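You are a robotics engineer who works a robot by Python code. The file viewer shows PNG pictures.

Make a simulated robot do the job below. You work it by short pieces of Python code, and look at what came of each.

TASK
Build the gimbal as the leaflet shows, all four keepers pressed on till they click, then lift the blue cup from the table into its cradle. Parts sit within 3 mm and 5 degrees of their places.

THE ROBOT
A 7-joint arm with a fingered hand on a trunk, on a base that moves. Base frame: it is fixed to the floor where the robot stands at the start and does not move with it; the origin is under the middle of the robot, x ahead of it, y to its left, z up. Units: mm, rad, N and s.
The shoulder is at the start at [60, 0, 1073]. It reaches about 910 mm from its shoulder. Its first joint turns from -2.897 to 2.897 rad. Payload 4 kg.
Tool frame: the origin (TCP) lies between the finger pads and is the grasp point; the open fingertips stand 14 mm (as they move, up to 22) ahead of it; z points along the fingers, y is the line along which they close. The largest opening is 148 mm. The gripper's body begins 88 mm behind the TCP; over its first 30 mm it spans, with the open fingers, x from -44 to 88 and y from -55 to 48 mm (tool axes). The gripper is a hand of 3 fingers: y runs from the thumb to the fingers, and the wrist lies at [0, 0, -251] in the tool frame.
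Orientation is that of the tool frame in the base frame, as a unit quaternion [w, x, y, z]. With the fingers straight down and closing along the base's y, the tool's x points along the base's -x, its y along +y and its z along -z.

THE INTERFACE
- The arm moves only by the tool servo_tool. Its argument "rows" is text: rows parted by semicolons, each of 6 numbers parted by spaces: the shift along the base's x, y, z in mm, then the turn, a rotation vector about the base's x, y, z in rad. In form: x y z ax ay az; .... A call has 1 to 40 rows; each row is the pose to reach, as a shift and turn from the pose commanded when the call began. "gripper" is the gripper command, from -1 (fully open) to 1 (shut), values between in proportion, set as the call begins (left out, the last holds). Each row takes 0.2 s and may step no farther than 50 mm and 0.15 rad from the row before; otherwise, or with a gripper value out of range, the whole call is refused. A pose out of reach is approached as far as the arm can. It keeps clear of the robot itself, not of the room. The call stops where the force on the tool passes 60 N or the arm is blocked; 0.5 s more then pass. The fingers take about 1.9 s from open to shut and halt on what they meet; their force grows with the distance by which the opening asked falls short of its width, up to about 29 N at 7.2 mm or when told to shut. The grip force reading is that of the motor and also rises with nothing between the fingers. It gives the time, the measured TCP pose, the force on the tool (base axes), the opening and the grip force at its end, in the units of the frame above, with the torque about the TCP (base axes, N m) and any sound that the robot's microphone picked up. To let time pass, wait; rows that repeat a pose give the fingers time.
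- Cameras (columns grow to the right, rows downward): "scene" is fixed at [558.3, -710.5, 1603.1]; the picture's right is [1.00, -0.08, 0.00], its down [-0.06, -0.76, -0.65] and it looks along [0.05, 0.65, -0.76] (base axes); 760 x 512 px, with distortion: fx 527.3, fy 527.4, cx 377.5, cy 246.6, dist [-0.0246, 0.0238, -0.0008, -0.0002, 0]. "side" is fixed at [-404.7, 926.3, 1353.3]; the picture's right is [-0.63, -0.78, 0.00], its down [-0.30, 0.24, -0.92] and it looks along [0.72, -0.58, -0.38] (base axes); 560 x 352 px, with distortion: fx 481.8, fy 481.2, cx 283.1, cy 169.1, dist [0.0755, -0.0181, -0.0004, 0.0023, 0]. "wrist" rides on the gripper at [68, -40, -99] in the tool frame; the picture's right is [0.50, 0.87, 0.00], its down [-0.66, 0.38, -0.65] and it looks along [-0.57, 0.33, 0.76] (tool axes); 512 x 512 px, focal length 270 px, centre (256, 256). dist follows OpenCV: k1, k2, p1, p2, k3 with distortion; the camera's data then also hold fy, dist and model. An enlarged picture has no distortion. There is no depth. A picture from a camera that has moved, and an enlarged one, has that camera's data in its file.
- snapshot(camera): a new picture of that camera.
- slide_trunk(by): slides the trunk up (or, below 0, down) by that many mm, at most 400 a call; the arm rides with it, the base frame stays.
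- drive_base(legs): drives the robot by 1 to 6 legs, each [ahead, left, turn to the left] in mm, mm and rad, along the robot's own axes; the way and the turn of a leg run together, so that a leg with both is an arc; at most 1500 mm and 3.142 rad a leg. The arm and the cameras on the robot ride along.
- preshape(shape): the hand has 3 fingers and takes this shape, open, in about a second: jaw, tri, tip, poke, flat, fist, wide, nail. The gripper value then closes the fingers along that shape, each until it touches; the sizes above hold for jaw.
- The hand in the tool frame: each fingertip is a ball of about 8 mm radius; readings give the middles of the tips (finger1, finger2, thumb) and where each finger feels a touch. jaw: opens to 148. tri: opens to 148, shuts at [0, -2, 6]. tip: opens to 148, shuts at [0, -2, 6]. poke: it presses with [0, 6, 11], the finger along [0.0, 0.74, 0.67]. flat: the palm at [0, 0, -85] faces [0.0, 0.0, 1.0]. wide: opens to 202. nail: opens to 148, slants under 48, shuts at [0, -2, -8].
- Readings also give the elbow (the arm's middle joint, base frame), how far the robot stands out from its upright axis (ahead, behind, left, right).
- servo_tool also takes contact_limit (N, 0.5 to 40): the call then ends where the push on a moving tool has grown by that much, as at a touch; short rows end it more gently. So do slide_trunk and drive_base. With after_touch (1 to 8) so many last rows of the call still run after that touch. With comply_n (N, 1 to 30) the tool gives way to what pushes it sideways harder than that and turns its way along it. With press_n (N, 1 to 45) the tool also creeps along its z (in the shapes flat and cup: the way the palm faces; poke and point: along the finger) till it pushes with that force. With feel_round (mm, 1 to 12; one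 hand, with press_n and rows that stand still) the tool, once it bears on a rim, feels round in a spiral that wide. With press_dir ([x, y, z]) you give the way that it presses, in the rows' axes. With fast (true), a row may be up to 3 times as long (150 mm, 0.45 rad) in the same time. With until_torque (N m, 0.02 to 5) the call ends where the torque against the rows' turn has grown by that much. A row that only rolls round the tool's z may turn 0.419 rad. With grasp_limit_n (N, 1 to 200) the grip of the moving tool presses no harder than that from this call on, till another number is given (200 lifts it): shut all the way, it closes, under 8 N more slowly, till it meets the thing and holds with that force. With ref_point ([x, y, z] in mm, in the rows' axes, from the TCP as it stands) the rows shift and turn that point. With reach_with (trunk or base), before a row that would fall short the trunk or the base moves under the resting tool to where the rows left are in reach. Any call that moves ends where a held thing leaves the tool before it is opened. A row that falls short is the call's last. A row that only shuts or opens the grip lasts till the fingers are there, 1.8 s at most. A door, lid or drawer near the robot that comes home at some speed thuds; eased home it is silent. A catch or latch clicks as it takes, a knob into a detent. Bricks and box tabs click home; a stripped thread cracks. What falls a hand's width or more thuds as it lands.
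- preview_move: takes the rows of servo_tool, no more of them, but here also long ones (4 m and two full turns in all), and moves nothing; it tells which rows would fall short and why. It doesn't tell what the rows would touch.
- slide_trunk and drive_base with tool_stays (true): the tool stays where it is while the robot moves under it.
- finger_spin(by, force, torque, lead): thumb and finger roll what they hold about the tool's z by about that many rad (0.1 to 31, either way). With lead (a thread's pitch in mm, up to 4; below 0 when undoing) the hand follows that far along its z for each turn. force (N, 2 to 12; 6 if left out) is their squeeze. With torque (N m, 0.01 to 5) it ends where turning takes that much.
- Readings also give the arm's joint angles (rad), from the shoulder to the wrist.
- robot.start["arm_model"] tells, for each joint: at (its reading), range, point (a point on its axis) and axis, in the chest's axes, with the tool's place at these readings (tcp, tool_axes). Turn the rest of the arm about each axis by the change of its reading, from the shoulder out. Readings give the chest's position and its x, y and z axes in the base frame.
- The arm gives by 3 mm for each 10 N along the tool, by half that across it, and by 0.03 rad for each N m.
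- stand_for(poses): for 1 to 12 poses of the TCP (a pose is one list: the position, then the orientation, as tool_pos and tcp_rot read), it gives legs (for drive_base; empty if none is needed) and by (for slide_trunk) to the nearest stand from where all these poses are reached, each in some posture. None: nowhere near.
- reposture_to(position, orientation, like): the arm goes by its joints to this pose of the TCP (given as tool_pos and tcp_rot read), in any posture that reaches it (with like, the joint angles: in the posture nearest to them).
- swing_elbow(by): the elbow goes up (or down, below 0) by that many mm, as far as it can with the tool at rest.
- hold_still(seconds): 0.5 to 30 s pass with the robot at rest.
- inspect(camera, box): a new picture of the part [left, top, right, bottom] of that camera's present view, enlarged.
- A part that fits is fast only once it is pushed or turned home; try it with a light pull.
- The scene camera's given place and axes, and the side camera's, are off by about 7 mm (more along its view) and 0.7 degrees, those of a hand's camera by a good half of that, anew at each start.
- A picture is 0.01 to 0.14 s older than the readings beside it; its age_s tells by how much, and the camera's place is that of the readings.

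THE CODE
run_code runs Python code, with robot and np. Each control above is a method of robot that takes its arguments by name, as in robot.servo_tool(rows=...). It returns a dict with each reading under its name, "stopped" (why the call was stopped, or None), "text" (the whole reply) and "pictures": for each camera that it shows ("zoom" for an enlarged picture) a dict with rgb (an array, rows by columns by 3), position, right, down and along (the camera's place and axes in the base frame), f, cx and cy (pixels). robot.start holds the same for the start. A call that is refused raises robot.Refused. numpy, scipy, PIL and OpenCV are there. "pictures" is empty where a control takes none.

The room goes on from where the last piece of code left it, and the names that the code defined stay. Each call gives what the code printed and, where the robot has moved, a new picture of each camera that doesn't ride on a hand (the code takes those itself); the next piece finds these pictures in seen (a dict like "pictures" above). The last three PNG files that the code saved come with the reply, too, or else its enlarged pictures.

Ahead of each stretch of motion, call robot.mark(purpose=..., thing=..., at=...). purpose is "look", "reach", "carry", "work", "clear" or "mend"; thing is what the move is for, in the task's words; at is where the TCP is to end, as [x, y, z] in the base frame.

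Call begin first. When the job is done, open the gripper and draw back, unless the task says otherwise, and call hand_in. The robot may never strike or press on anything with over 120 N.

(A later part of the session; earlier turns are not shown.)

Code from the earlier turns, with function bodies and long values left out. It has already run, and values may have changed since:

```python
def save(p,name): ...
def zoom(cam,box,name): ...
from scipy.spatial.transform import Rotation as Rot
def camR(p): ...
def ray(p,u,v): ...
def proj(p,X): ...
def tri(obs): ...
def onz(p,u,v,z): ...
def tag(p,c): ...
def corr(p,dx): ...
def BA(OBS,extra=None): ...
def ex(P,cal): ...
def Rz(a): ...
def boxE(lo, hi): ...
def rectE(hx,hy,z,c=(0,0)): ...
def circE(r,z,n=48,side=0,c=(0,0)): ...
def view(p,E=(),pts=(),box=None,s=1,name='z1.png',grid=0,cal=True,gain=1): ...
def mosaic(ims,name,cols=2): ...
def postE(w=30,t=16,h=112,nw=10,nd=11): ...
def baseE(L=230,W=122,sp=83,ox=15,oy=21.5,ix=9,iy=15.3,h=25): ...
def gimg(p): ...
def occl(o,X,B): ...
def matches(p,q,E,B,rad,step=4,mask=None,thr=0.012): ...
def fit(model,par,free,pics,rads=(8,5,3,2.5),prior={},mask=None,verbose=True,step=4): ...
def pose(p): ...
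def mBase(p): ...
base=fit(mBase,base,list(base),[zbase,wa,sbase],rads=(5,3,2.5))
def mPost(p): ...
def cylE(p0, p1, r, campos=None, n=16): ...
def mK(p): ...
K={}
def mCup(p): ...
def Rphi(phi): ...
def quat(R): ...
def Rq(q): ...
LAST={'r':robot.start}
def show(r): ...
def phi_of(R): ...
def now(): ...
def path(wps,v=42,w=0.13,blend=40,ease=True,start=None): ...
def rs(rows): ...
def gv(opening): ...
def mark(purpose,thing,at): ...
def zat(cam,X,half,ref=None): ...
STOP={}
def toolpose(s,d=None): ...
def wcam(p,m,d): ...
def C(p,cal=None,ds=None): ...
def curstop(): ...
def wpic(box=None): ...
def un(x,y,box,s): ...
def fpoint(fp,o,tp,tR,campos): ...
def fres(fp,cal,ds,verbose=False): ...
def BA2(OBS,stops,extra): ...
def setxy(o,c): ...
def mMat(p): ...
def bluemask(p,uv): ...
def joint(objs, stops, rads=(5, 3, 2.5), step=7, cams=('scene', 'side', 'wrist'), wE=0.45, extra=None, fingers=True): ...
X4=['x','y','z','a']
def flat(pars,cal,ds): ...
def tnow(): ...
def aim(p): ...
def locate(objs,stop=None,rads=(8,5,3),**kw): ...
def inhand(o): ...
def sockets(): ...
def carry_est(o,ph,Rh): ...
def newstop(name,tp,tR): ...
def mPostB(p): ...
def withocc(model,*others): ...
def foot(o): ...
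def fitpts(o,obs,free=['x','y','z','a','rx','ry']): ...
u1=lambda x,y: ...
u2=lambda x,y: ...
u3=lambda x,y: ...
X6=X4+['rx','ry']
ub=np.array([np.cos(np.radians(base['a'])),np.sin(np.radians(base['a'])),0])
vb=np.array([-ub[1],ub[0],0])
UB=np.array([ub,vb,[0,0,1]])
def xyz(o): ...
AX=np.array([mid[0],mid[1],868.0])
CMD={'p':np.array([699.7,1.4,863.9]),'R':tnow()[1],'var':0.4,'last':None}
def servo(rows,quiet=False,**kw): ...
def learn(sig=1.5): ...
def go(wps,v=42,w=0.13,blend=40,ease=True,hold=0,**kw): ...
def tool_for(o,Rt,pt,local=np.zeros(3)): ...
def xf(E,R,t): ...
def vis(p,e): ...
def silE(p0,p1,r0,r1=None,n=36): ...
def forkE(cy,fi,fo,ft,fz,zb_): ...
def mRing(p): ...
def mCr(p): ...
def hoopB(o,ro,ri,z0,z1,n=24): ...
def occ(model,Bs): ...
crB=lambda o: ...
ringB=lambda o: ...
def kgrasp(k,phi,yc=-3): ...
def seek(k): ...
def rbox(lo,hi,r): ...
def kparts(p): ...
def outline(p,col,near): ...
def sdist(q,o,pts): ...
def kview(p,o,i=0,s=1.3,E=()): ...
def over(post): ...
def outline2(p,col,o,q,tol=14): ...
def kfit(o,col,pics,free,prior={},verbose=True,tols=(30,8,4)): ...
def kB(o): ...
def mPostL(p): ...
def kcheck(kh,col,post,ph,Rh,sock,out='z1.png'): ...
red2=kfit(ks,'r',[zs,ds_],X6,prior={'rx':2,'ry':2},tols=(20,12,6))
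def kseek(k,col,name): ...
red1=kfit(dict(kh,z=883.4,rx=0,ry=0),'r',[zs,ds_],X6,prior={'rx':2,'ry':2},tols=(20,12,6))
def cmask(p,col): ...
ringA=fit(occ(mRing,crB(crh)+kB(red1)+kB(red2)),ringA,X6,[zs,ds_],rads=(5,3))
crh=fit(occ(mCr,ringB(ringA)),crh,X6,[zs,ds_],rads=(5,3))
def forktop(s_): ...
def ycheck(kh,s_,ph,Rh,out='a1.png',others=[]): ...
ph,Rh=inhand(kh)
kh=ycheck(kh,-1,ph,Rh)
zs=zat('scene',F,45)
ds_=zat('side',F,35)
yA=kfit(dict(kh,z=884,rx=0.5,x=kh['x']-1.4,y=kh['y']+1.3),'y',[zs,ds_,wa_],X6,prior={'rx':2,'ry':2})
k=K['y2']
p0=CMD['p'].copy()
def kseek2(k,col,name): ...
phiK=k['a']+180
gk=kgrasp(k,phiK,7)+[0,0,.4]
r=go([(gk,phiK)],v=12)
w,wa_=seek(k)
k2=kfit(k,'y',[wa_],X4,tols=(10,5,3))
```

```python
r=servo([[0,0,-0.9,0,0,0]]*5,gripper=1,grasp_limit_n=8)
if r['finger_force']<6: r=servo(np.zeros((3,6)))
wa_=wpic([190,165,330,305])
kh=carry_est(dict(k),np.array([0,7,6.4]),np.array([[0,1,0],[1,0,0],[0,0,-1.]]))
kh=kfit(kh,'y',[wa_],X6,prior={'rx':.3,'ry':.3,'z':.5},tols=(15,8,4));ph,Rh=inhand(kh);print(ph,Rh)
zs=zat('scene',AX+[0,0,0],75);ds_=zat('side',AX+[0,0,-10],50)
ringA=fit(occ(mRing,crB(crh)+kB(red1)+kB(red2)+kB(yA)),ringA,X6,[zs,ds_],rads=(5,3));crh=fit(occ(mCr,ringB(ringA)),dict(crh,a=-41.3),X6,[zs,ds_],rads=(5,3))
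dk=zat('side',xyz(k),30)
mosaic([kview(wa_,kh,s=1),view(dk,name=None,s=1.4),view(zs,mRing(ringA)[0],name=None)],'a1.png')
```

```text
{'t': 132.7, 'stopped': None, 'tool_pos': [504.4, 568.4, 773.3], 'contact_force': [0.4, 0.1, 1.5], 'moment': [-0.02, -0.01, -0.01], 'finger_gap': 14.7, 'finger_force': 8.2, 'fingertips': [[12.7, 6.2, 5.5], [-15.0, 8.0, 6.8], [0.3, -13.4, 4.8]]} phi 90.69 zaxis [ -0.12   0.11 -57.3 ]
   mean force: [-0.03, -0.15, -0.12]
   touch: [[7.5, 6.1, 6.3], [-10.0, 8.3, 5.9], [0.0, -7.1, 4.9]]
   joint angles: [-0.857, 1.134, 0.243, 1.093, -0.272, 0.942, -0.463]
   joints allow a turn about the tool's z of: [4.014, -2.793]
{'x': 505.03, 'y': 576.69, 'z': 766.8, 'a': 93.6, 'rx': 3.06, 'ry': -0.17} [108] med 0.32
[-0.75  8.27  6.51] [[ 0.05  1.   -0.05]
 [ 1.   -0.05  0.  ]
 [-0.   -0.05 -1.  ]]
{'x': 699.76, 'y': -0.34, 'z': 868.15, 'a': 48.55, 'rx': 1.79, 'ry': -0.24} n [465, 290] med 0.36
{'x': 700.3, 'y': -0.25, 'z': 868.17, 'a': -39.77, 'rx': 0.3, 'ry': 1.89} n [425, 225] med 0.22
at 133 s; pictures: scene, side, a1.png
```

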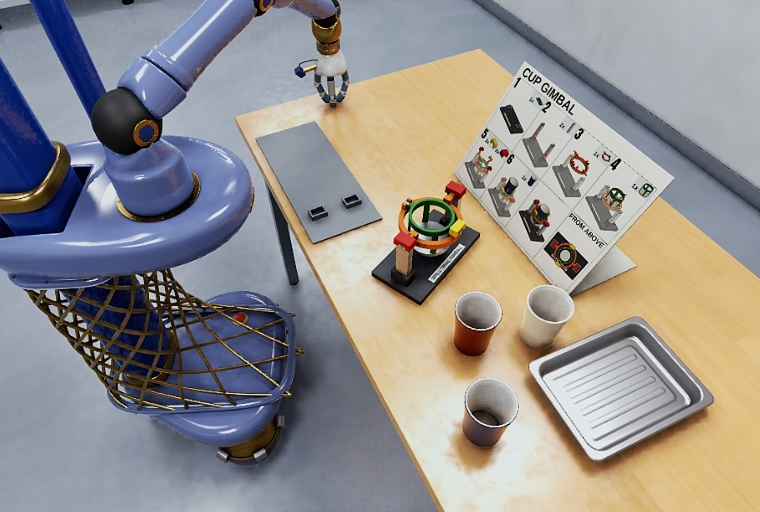

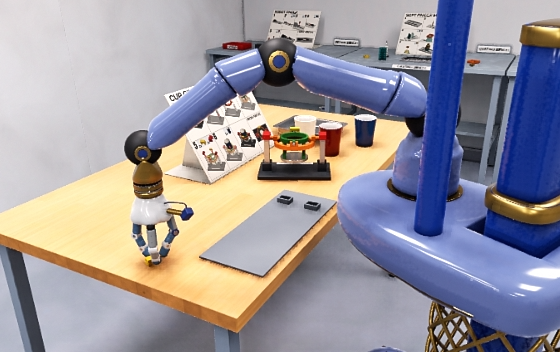

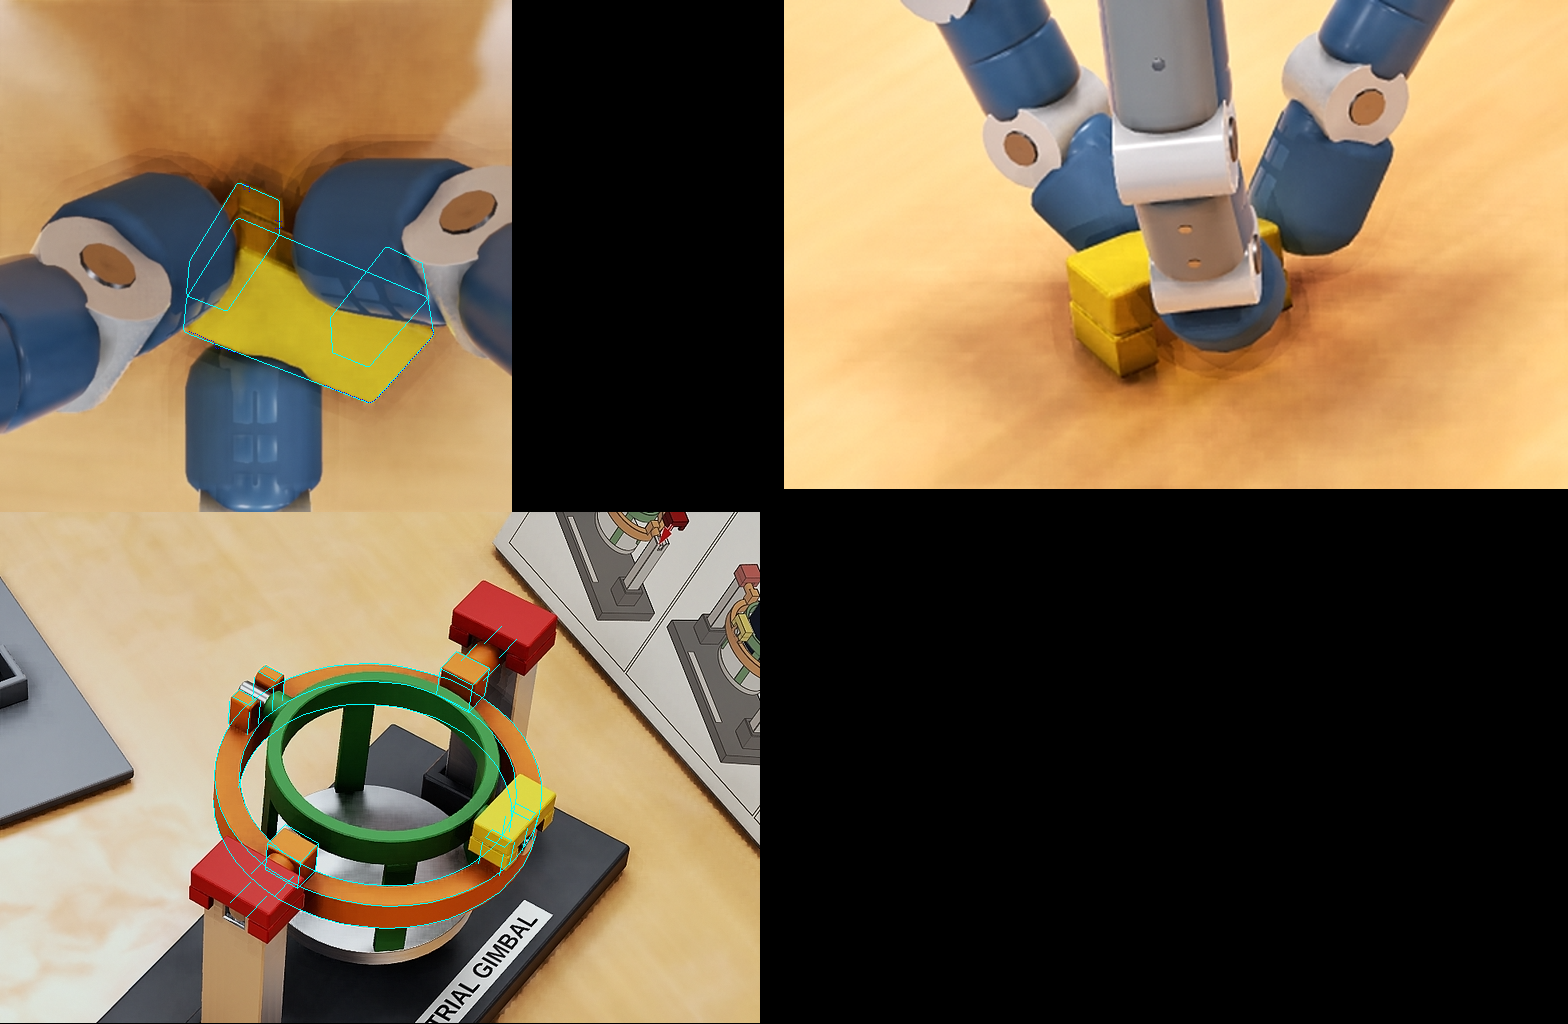

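```python
Rt=pose(dict(x=0,y=0,z=0,a=ringA['a'],rx=-4))[0]
khn=dict(kh,rx=kh['rx']*0.6,a=kh['a']-0.8)
pa,Ra=tool_for(khn,Rt,forktop(1)+[0,0,4],[0,0,-16]);print(pa,phi_of(Ra),Ra[:,2]*57.3)
mark('carry','yellow keeper',pa-[0,0,7])
CMD['p']+=[0,1,0]
p0=CMD['p']
r=go([(p0+[6,-20,160],None),(pa+[-10,32,36],Rz(0.05)@Ra),(pa+[0,0,15],Ra),(pa,Ra)],v=42,w=0.14,blend=70)
kh=ycheck(kh,1,ph,Rh,others=[yA])
```

```text
[648.21  34.16 902.83] 46.43613193879086 [  4.25  -3.82 -57.01]
{'t': 136.9, 'stopped': None, 'tool_pos': [648.2, 33.0, 900.6], 'contact_force': [-0.9, 0.2, 0.7], 'moment': [-0.01, -0.02, 0.0], 'finger_gap': 14.5, 'finger_force': 7.5, 'fingertips': [[13.0, 6.7, 5.7], [-15.6, 9.4, 6.5], [0.3, -11.5, 5.5]]} phi 46.39 zaxis [  4.25  -3.55 -57.03]
   touch: [[6.8, 8.5, 6.0], [-10.0, 8.2, 5.4], [0.2, -6.0, 5.6]]
   joint angles: [0.019, 0.531, -0.028, 1.794, -0.07, 0.738, -0.806]
   joints allow a turn about the tool's z of: [4.712, -2.967]
mBase {} wr:197/0.26
mRing {'x': 699.68, 'y': -0.23, 'rx': 0.57} wr:167/0.08 wr:119/0.41 sc:216/0.13 si:153/0.27 sc:167/0.12
mCr {'x': 700.18, 'y': -0.06, 'z': 868.05, 'a': -40.64, 'rx': 0.2, 'ry': 0.7} wr:72/0.24 sc:195/0.08 si:134/0.21
t136.9 [0.26 0.03 0.86] [-0.08 -0.09 -0.01]
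true - commanded [ 0.25 -1.13 -1.38]
{'x': 656.78, 'y': 38.92, 'z': 893.52, 'a': 48.1, 'rx': -5.99, 'ry': 0.56} [110, 74, 39] med 0.81
skirt - fork top [ 0.81 -2.43  2.37] [-1.16  9.96  8.16]
at 137 s; pictures: scene, side, a1.png
```

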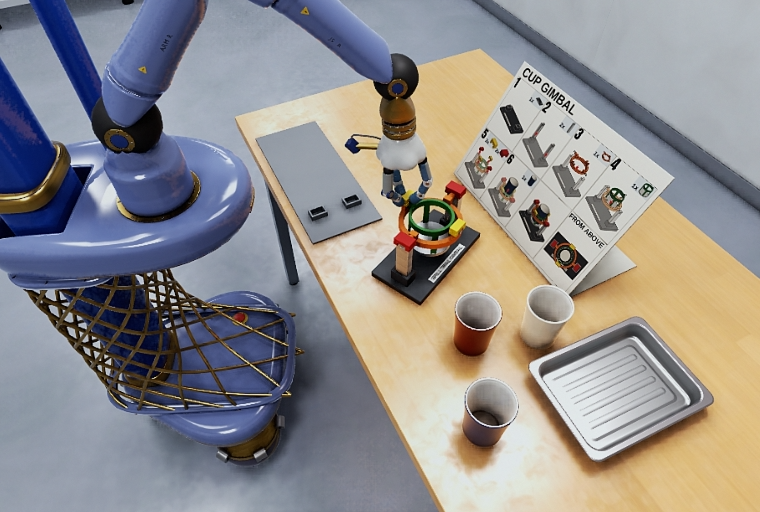

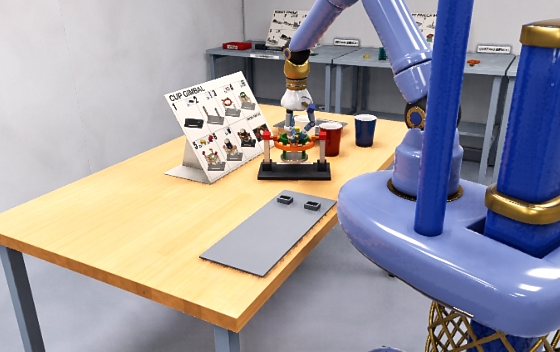

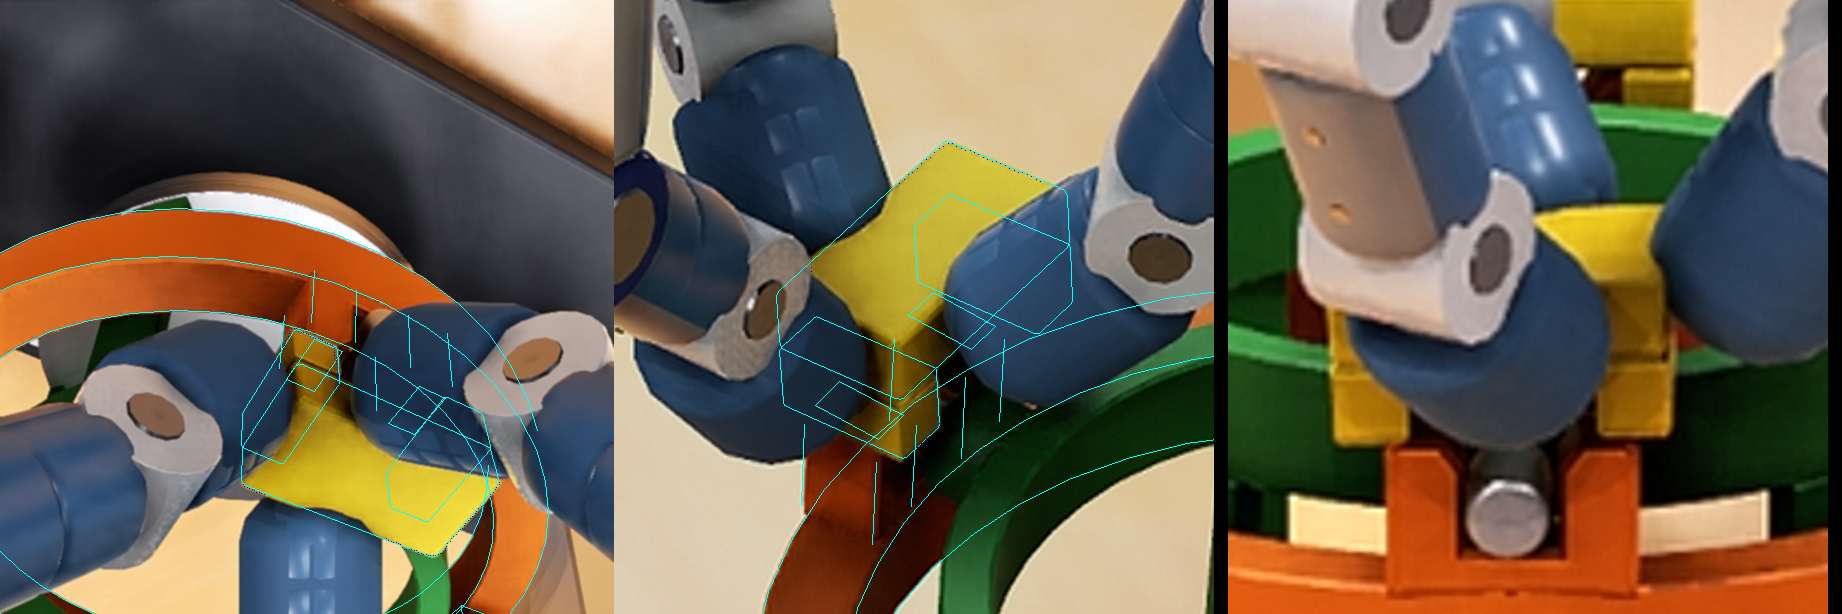

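```python
ph,Rh=inhand(kh)
pa=CMD['p']-1.1*ub+1.9*vb+[0,0,-0.8]
r=go([(pa,Rz(np.radians(0.3))@CMD['R'])],v=1.3,ease=False)
kh=ycheck(kh,1,ph,Rh,others=[yA])
```

```text
{'t': 137.9, 'stopped': None, 'tool_pos': [647.1, 35.6, 900.3], 'contact_force': [-0.7, 0.2, -0.5], 'moment': [0.02, 0.01, 0.0], 'finger_gap': 14.5, 'finger_force': 8.5, 'fingertips': [[13.0, 6.7, 5.7], [-15.6, 9.4, 6.5], [0.2, -13.3, 4.5]]} phi 46.54 zaxis [  4.42  -3.73 -57.01]
   touch: [[7.9, 6.3, 5.8], [-10.3, 8.3, 6.0], [0.0, -6.3, 5.0]]
   joint angles: [0.016, 0.524, -0.028, 1.806, -0.072, 0.733, -0.801]
   joints allow a turn about the tool's z of: [4.712, -2.967]
mBase {} wr:189/0.33
mRing {'x': 699.76, 'y': -0.24, 'rx': 1.43} wr:144/0.15 wr:108/0.37 sc:215/0.14 si:149/0.22 sc:163/0.13
mCr {'x': 700.25, 'y': -0.08, 'z': 868.01, 'a': -40.06, 'rx': 0.22, 'ry': 1.6} wr:79/0.33 sc:194/0.08 si:127/0.26
t137.9 [-0.85 -1.04  1.1 ] [-0.06 -0.01 -0.1 ]
true - commanded [ 0.19 -0.03 -0.63]
{'x': 654.55, 'y': 40.38, 'z': 893.8, 'a': 48.39, 'rx': -5.68, 'ry': 0.62} [110, 75, 43] med 0.65
skirt - fork top [0.37 0.47 1.76] [-1.22  9.9   7.82]
at 138 s; pictures: scene, side, a1.png
```

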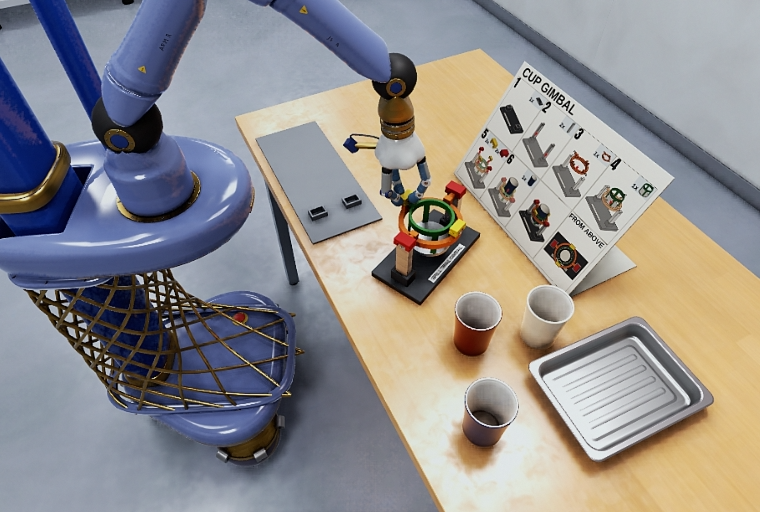

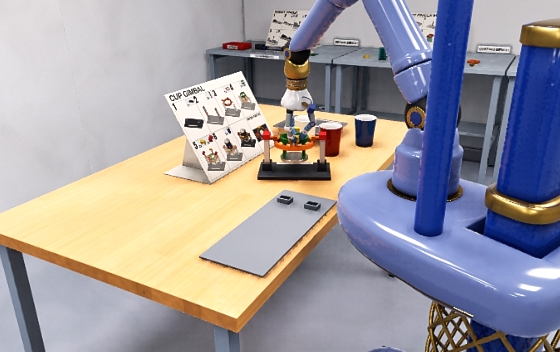

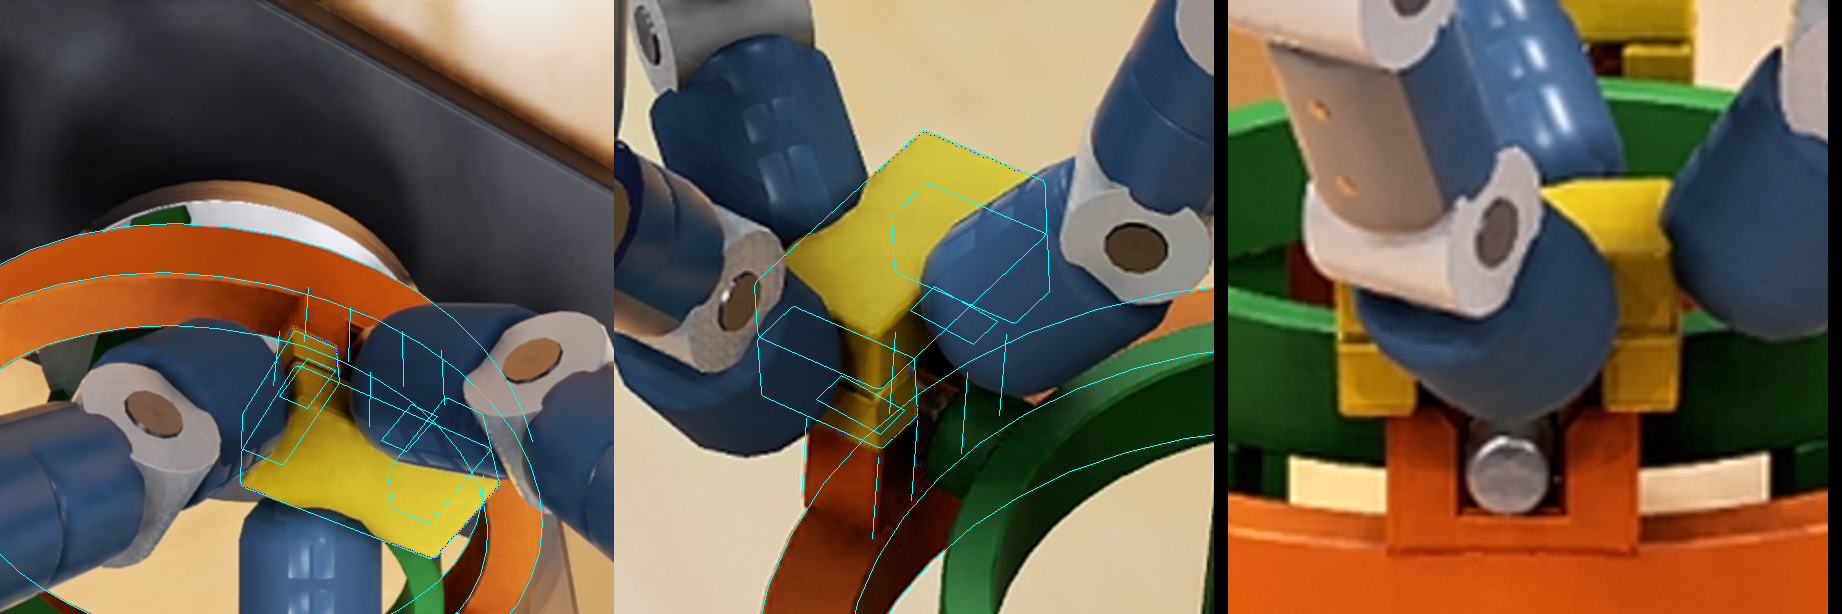

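```python
ph,Rh=inhand(kh)
pa=CMD['p']-0.3*ub-0.2*vb
mark('carry','yellow keeper',pa-[0,0,6])
r=go([(pa+[0,0,-0.6],None),(pa+[0,0,-6],None)],v=1.3,blend=0.2,ease=False)
kh=ycheck(kh,1,ph,Rh,others=[yA])
```

```text
{'t': 139.1, 'stopped': None, 'tool_pos': [646.1, 35.1, 896.0], 'contact_force': [-0.6, -0.6, 0.2], 'moment': [0.04, 0.0, -0.04], 'finger_gap': 14.7, 'finger_force': 8.2, 'fingertips': [[13.0, 6.7, 5.7], [-15.5, 8.2, 4.6], [-0.4, -11.4, 5.3]]} phi 46.54 zaxis [  4.42  -3.73 -57.01]
   touch: [[7.3, 7.2, 6.1], [-9.8, 8.6, 5.0], [0.2, -6.4, 5.8]]
   joint angles: [0.017, 0.532, -0.028, 1.81, -0.072, 0.721, -0.801]
   joints allow a turn about the tool's z of: [4.712, -2.967]
mBase {} wr:198/0.23
mRing {'x': 699.64, 'y': -0.13, 'rx': 0.49} wr:131/0.10 wr:104/0.45 sc:215/0.15 si:142/0.22 sc:165/0.13
mCr {'x': 700.2, 'y': -0.06, 'z': 868.05, 'a': -40.46, 'rx': 0.11, 'ry': 0.68} wr:80/0.24 sc:193/0.09 si:117/0.21
t139.1 [-0.3  -1.03  0.64] [-0.02 -0.02 -0.08]
true - commanded [-0.2  -0.17  0.61]
{'x': 654.44, 'y': 39.99, 'z': 889.03, 'a': 48.75, 'rx': -6.84, 'ry': 0.64} [107, 73, 52] med 0.62
skirt - fork top [ 0.01 -0.31 -2.02] [-1.39 10.2   7.85]
at 139 s; pictures: scene, side, a1.png
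```

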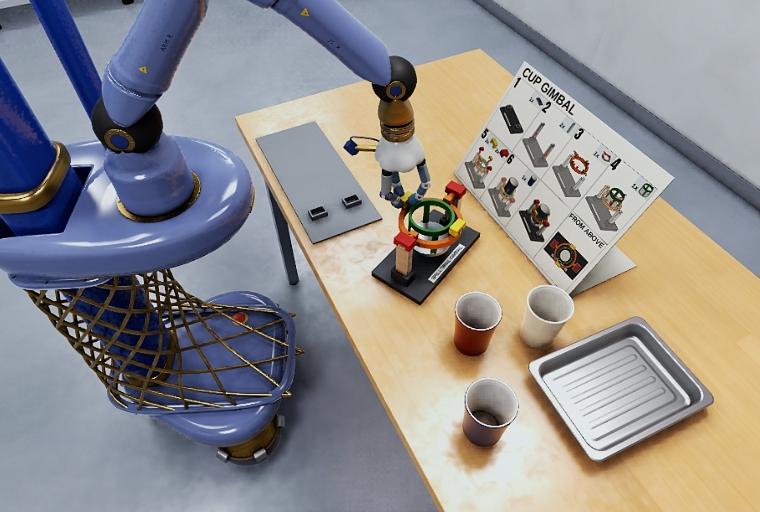

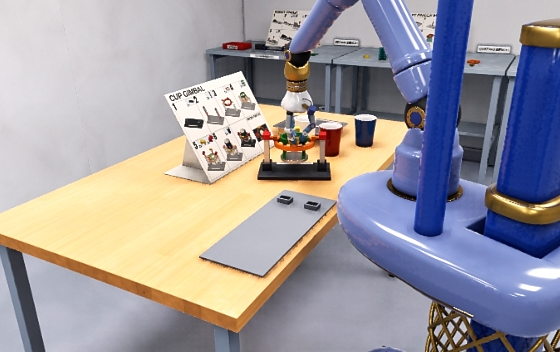

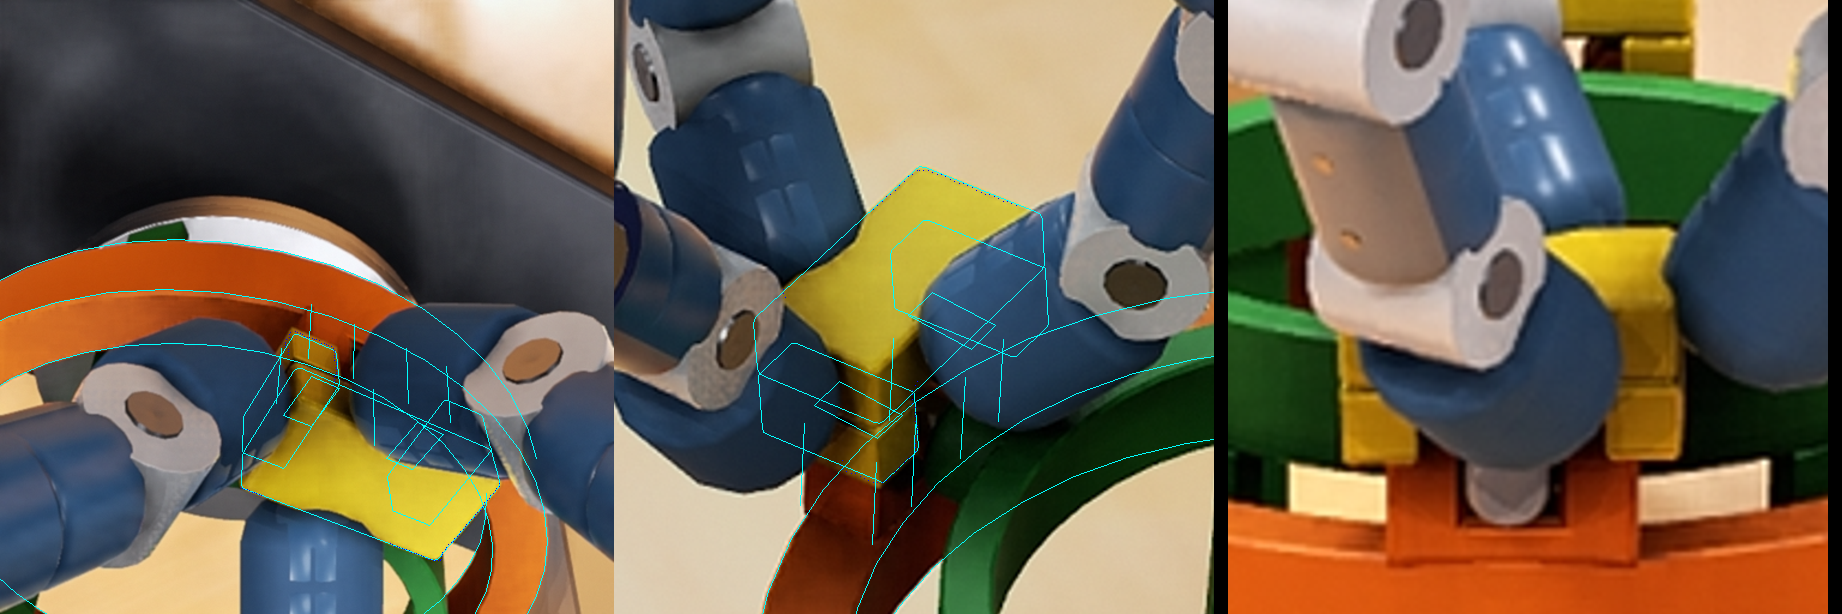

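```python
p0=CMD['p'].copy()
mark('clear','yellow keeper',p0+[0,0,22])
r=servo(np.zeros((2,6)),gripper=gv(40))
F=forktop(1);zs=zat('scene',F,45);ds_=zat('side',F,35);wa_=wpic([180,130,340,290])
mosaic([view(wa_,name=None,s=1.2),view(zs,name=None,s=2.2).crop((540,200,1140,814)),view(ds_,name=None,s=4).crop((830,300,1430,914))],'a1.png',3)
yB=kfit(dict(kh,z=884,rx=0.5,x=kh['x']+1.2,y=kh['y']-1.1),'y',[zs,ds_,wa_],X6,prior={'rx':2,'ry':2},tols=(20,8,4))
```

```text
{'t': 140.7, 'stopped': None, 'tool_pos': [645.9, 35.2, 896.2], 'contact_force': [0.3, 0.6, 0.4], 'moment': [-0.04, 0.01, 0.0], 'finger_gap': 38.9, 'finger_force': 0.0, 'fingertips': [[24.9, 13.7, 6.4], [-25.1, 13.3, 6.4], [-0.2, -27.1, 6.3]]} phi 46.54 zaxis [  4.42  -3.73 -57.01]
   mean force: [0.02, 0.02, -0.22]
   joint angles: [0.017, 0.532, -0.028, 1.81, -0.072, 0.721, -0.801]
   joints allow a turn about the tool's z of: [4.712, -2.967]
{'x': 655.44, 'y': 39.7, 'z': 885.11, 'a': 48.22, 'rx': -3.69, 'ry': 0.14} [129, 41, 259] med 0.75
at 141 s; pictures: scene, side, a1.png
```

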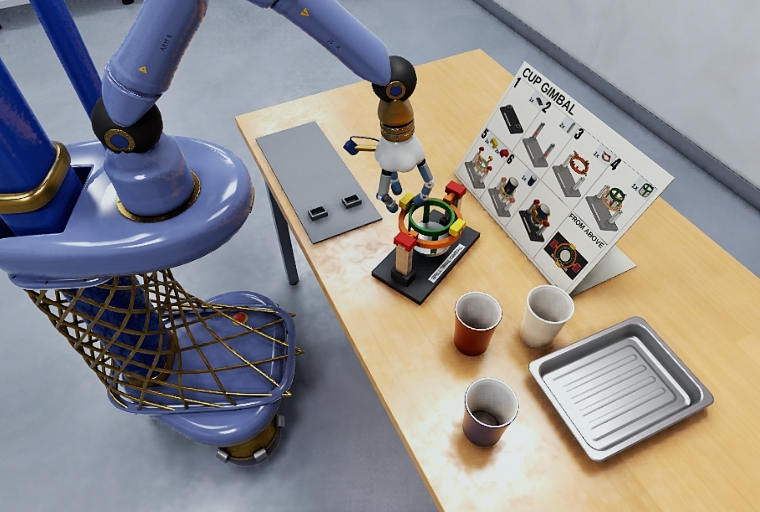

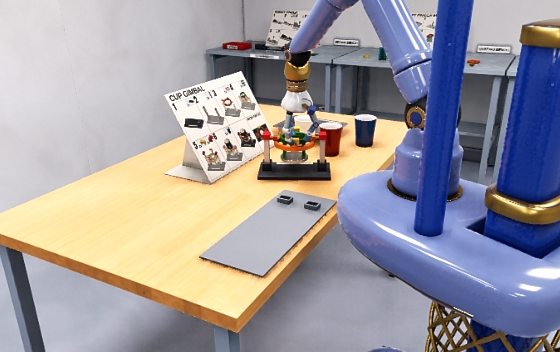

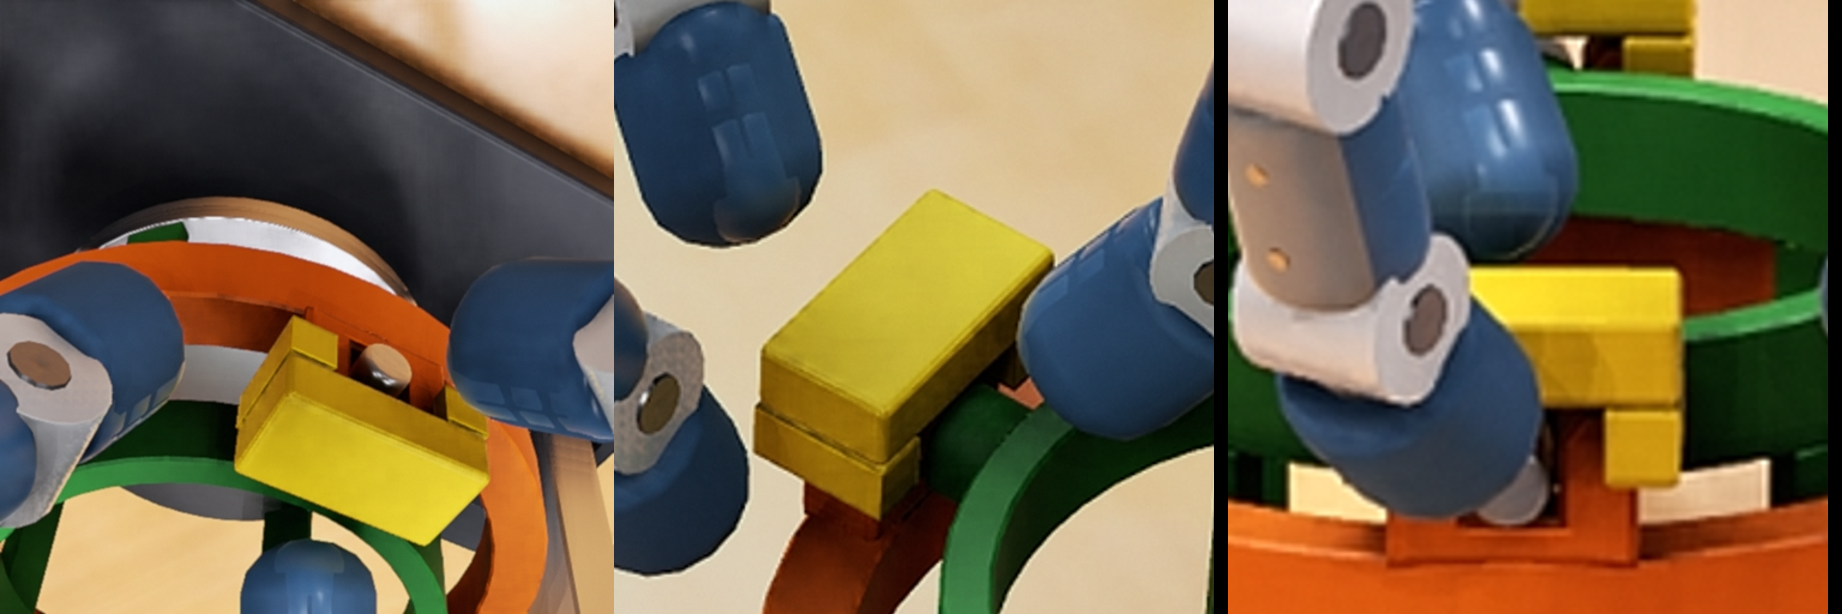

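```python
p0=CMD['p'].copy()
Rp=Rot.from_rotvec(vb*np.radians(5)).as_matrix()@Rphi(base['a'])
RC=xyz(ringA);top=np.array([RC[0],RC[1],884.5])
pp_=top+[0,0,9]-Rp@[0,33.5,17.8];print(pp_)
r=go([(p0+[0,0,24],None)],v=14)
mark('reach','yellow keepers',pp_-[0,0,9])
r=go([(pp_+[0,0,6],Rp),(pp_,Rp)],v=14,w=0.05,blend=8,gripper=gv(112),hold=1)
w=wpic();wb_=wpic([60,20,460,420]);zs=zat('scene',AX+[0,0,15],62);ds_=zat('side',AX+[0,0,10],42)
Bs=crB(crh)+kB(red1)+kB(red2)+kB(yA)+kB(yB)
locate([(occ(mBase,Bs+ringB(ringA)),base,[],[wb_]),(occ(mRing,Bs),ringA,['x','y','rx'],[wb_,zs,ds_]),(occ(mCr,ringB(ringA)),crh,['x','y','rx','ry'],[wb_,zs,ds_])],rads=(10,6,4,2.5))
tp,tR=tnow();print('true - commanded',tp-CMD['p'])
tips=[]
for f in LAST['r']['fingertips']:
    f=np.array(f,float);f[:2]*=1+3/np.linalg.norm(f[:2]);X=tp+tR@(f+[0,0,3.5])-[0,0,8];tips.append(X);print(UB@(X-top))
mosaic([view(w,pts=tips,name=None),view(zs,pts=tips,name=None),view(ds_,pts=tips,name=None,s=1.35)],'a1.png')
```

```text
[678.6  -24.01 914.15]
{'t': 141.8, 'stopped': None, 'tool_pos': [645.9, 36.3, 920.4], 'contact_force': [0.1, -0.3, 0.9], 'moment': [-0.03, 0.03, 0.01], 'finger_gap': 38.9, 'finger_force': 0.0, 'fingertips': [[24.9, 13.7, 6.4], [-23.3, 13.9, 5.7], [-0.2, -27.1, 6.3]]} phi 46.54 zaxis [  4.42  -3.73 -57.01]
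   joint angles: [0.016, 0.49, -0.026, 1.792, -0.07, 0.78, -0.803]
   joints allow a turn about the tool's z of: [4.712, -2.967]
{'t': 143.7, 'stopped': None, 'tool_pos': [678.7, -25.0, 912.7], 'contact_force': [0.1, -0.5, -1.1], 'moment': [-0.02, -0.01, 0.02], 'finger_gap': 111.2, 'finger_force': 0.1, 'fingertips': [[55.7, 32.5, 6.1], [-55.5, 31.7, 6.5], [0.1, -64.2, 5.7]]} phi 48.27 zaxis [ -3.23  -3.67 -57.09]
   joint angles: [0.129, 0.679, -0.024, 1.482, -0.068, 1.026, -0.958]
   joints allow a turn about the tool's z of: [4.712, -2.618]
mBase {} wr:176/0.41
mRing {'x': 699.76, 'y': -0.32, 'rx': 0.2} wr:153/0.28 sc:229/0.14 si:156/0.25
mCr {'x': 700.31, 'y': -0.24, 'rx': 0.0, 'ry': 0.57} wr:149/0.31 sc:234/0.12 si:135/0.21
t143.7 [-1.22  0.36  0.09] [-0.06 -0.05  0.03]
true - commanded [-1.12 -0.63 -1.36]
[ 0.34 58.51  7.71]
[ -1.14 -57.88   7.59]
[-100.77    0.89   16.88]
at 144 s; pictures: scene, side, a1.png
```

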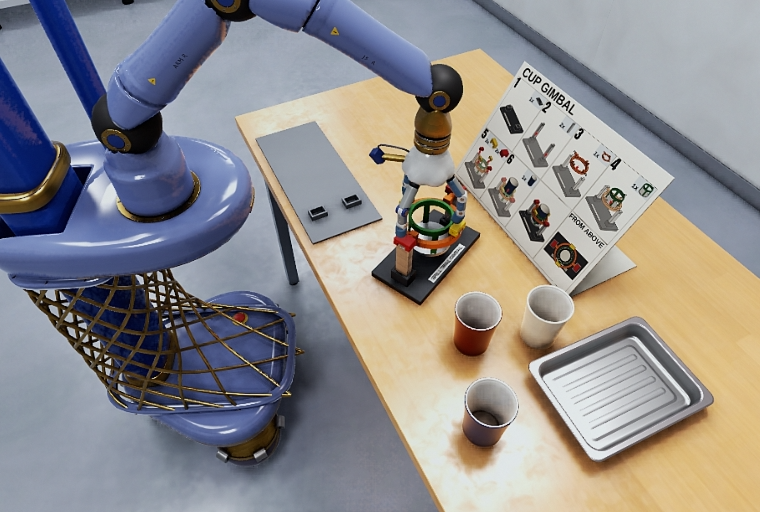

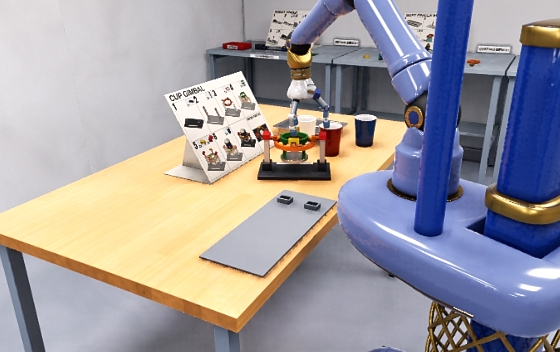

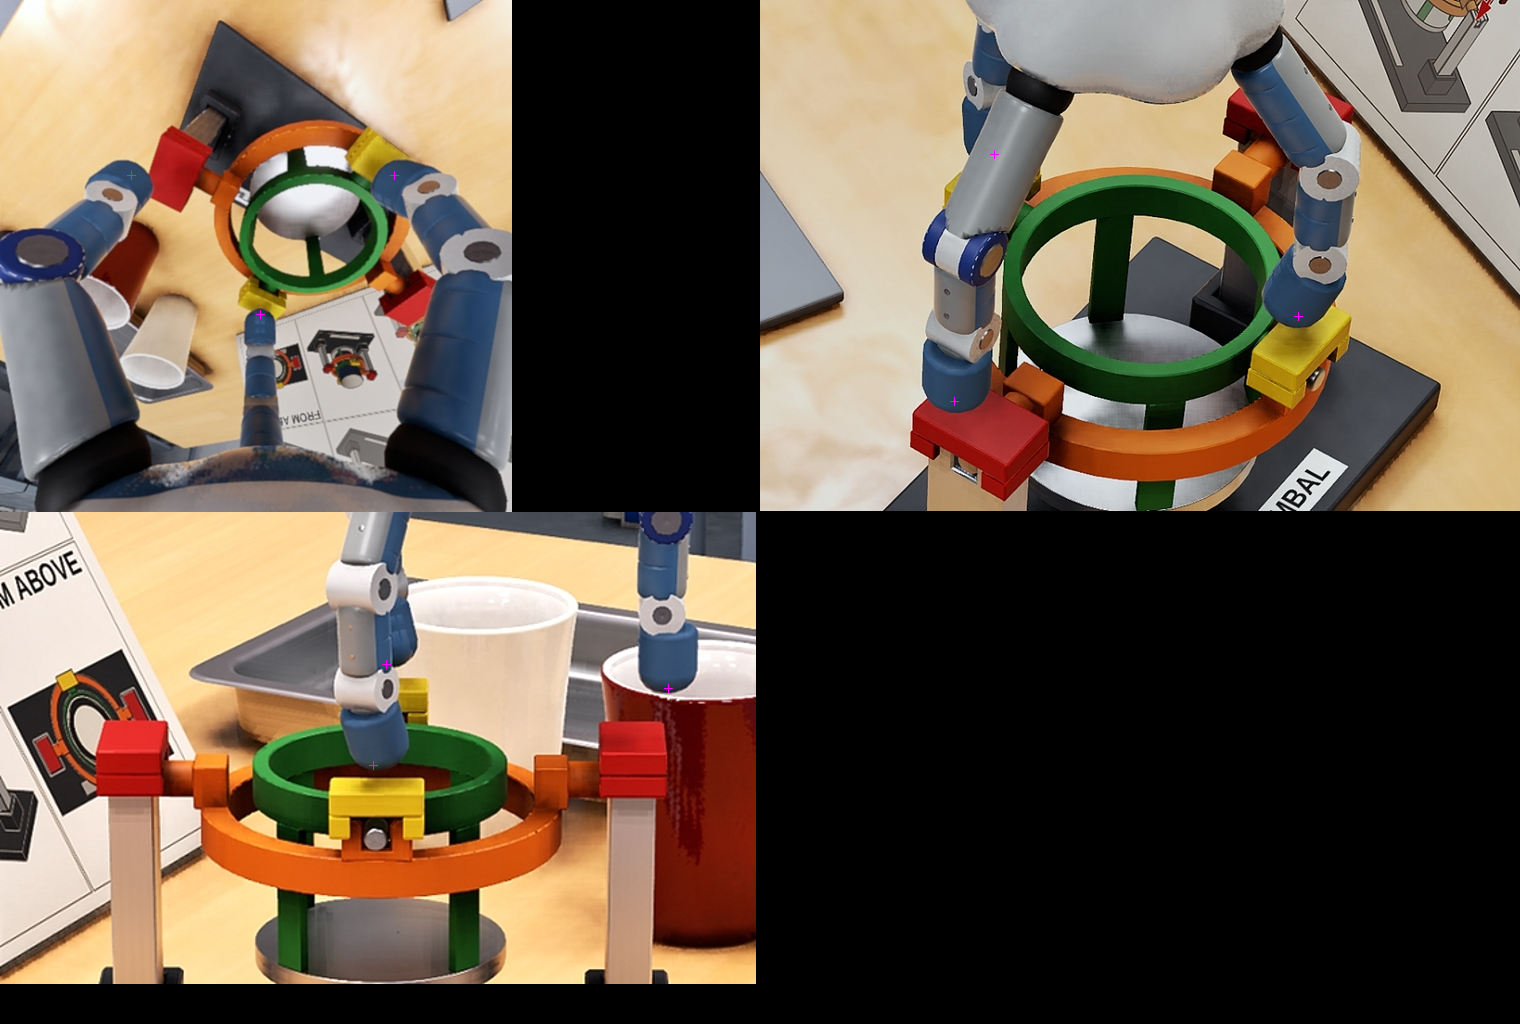

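```python
p0=CMD['p'].copy()
mark('work','yellow keepers',p0-[0,0,11])
r=go([(p0-[0,0,20],None)],v=2.2,ease=False,contact_limit=21)
zs=zat('scene',AX+[0,0,15],62);ds_=zat('side',AX+[0,0,10],42);dB=zat('side',forktop(1),30);zA=zat('scene',forktop(-1),35)
mosaic([view(zs,name=None),view(ds_,name=None,s=1.35),view(zA,name=None),view(dB,name=None,s=1.35)],'a1.png')
```

```text
{'t': 146.2, 'stopped': None, 'tool_pos': [677.3, -23.4, 902.4], 'contact_force': [-1.7, 0.1, 19.3], 'moment': [0.53, -0.47, 0.03], 'finger_gap': 110.8, 'finger_force': 0.0, 'fingertips': [[56.7, 31.9, 4.9], [-55.5, 31.7, 6.5], [0.1, -64.2, 5.7]]} phi 48.26 zaxis [ -2.12  -2.99 -57.18]
   touch: [[55.5, 37.5, 14.1], [-55.1, 38.0, 14.3], -]
   joint angles: [0.141, 0.688, -0.014, 1.501, -0.056, 0.983, -0.967]
   joints allow a turn about the tool's z of: [4.712, -2.618]
   heard: snap, snap
at 146 s; pictures: scene, side, a1.png
```

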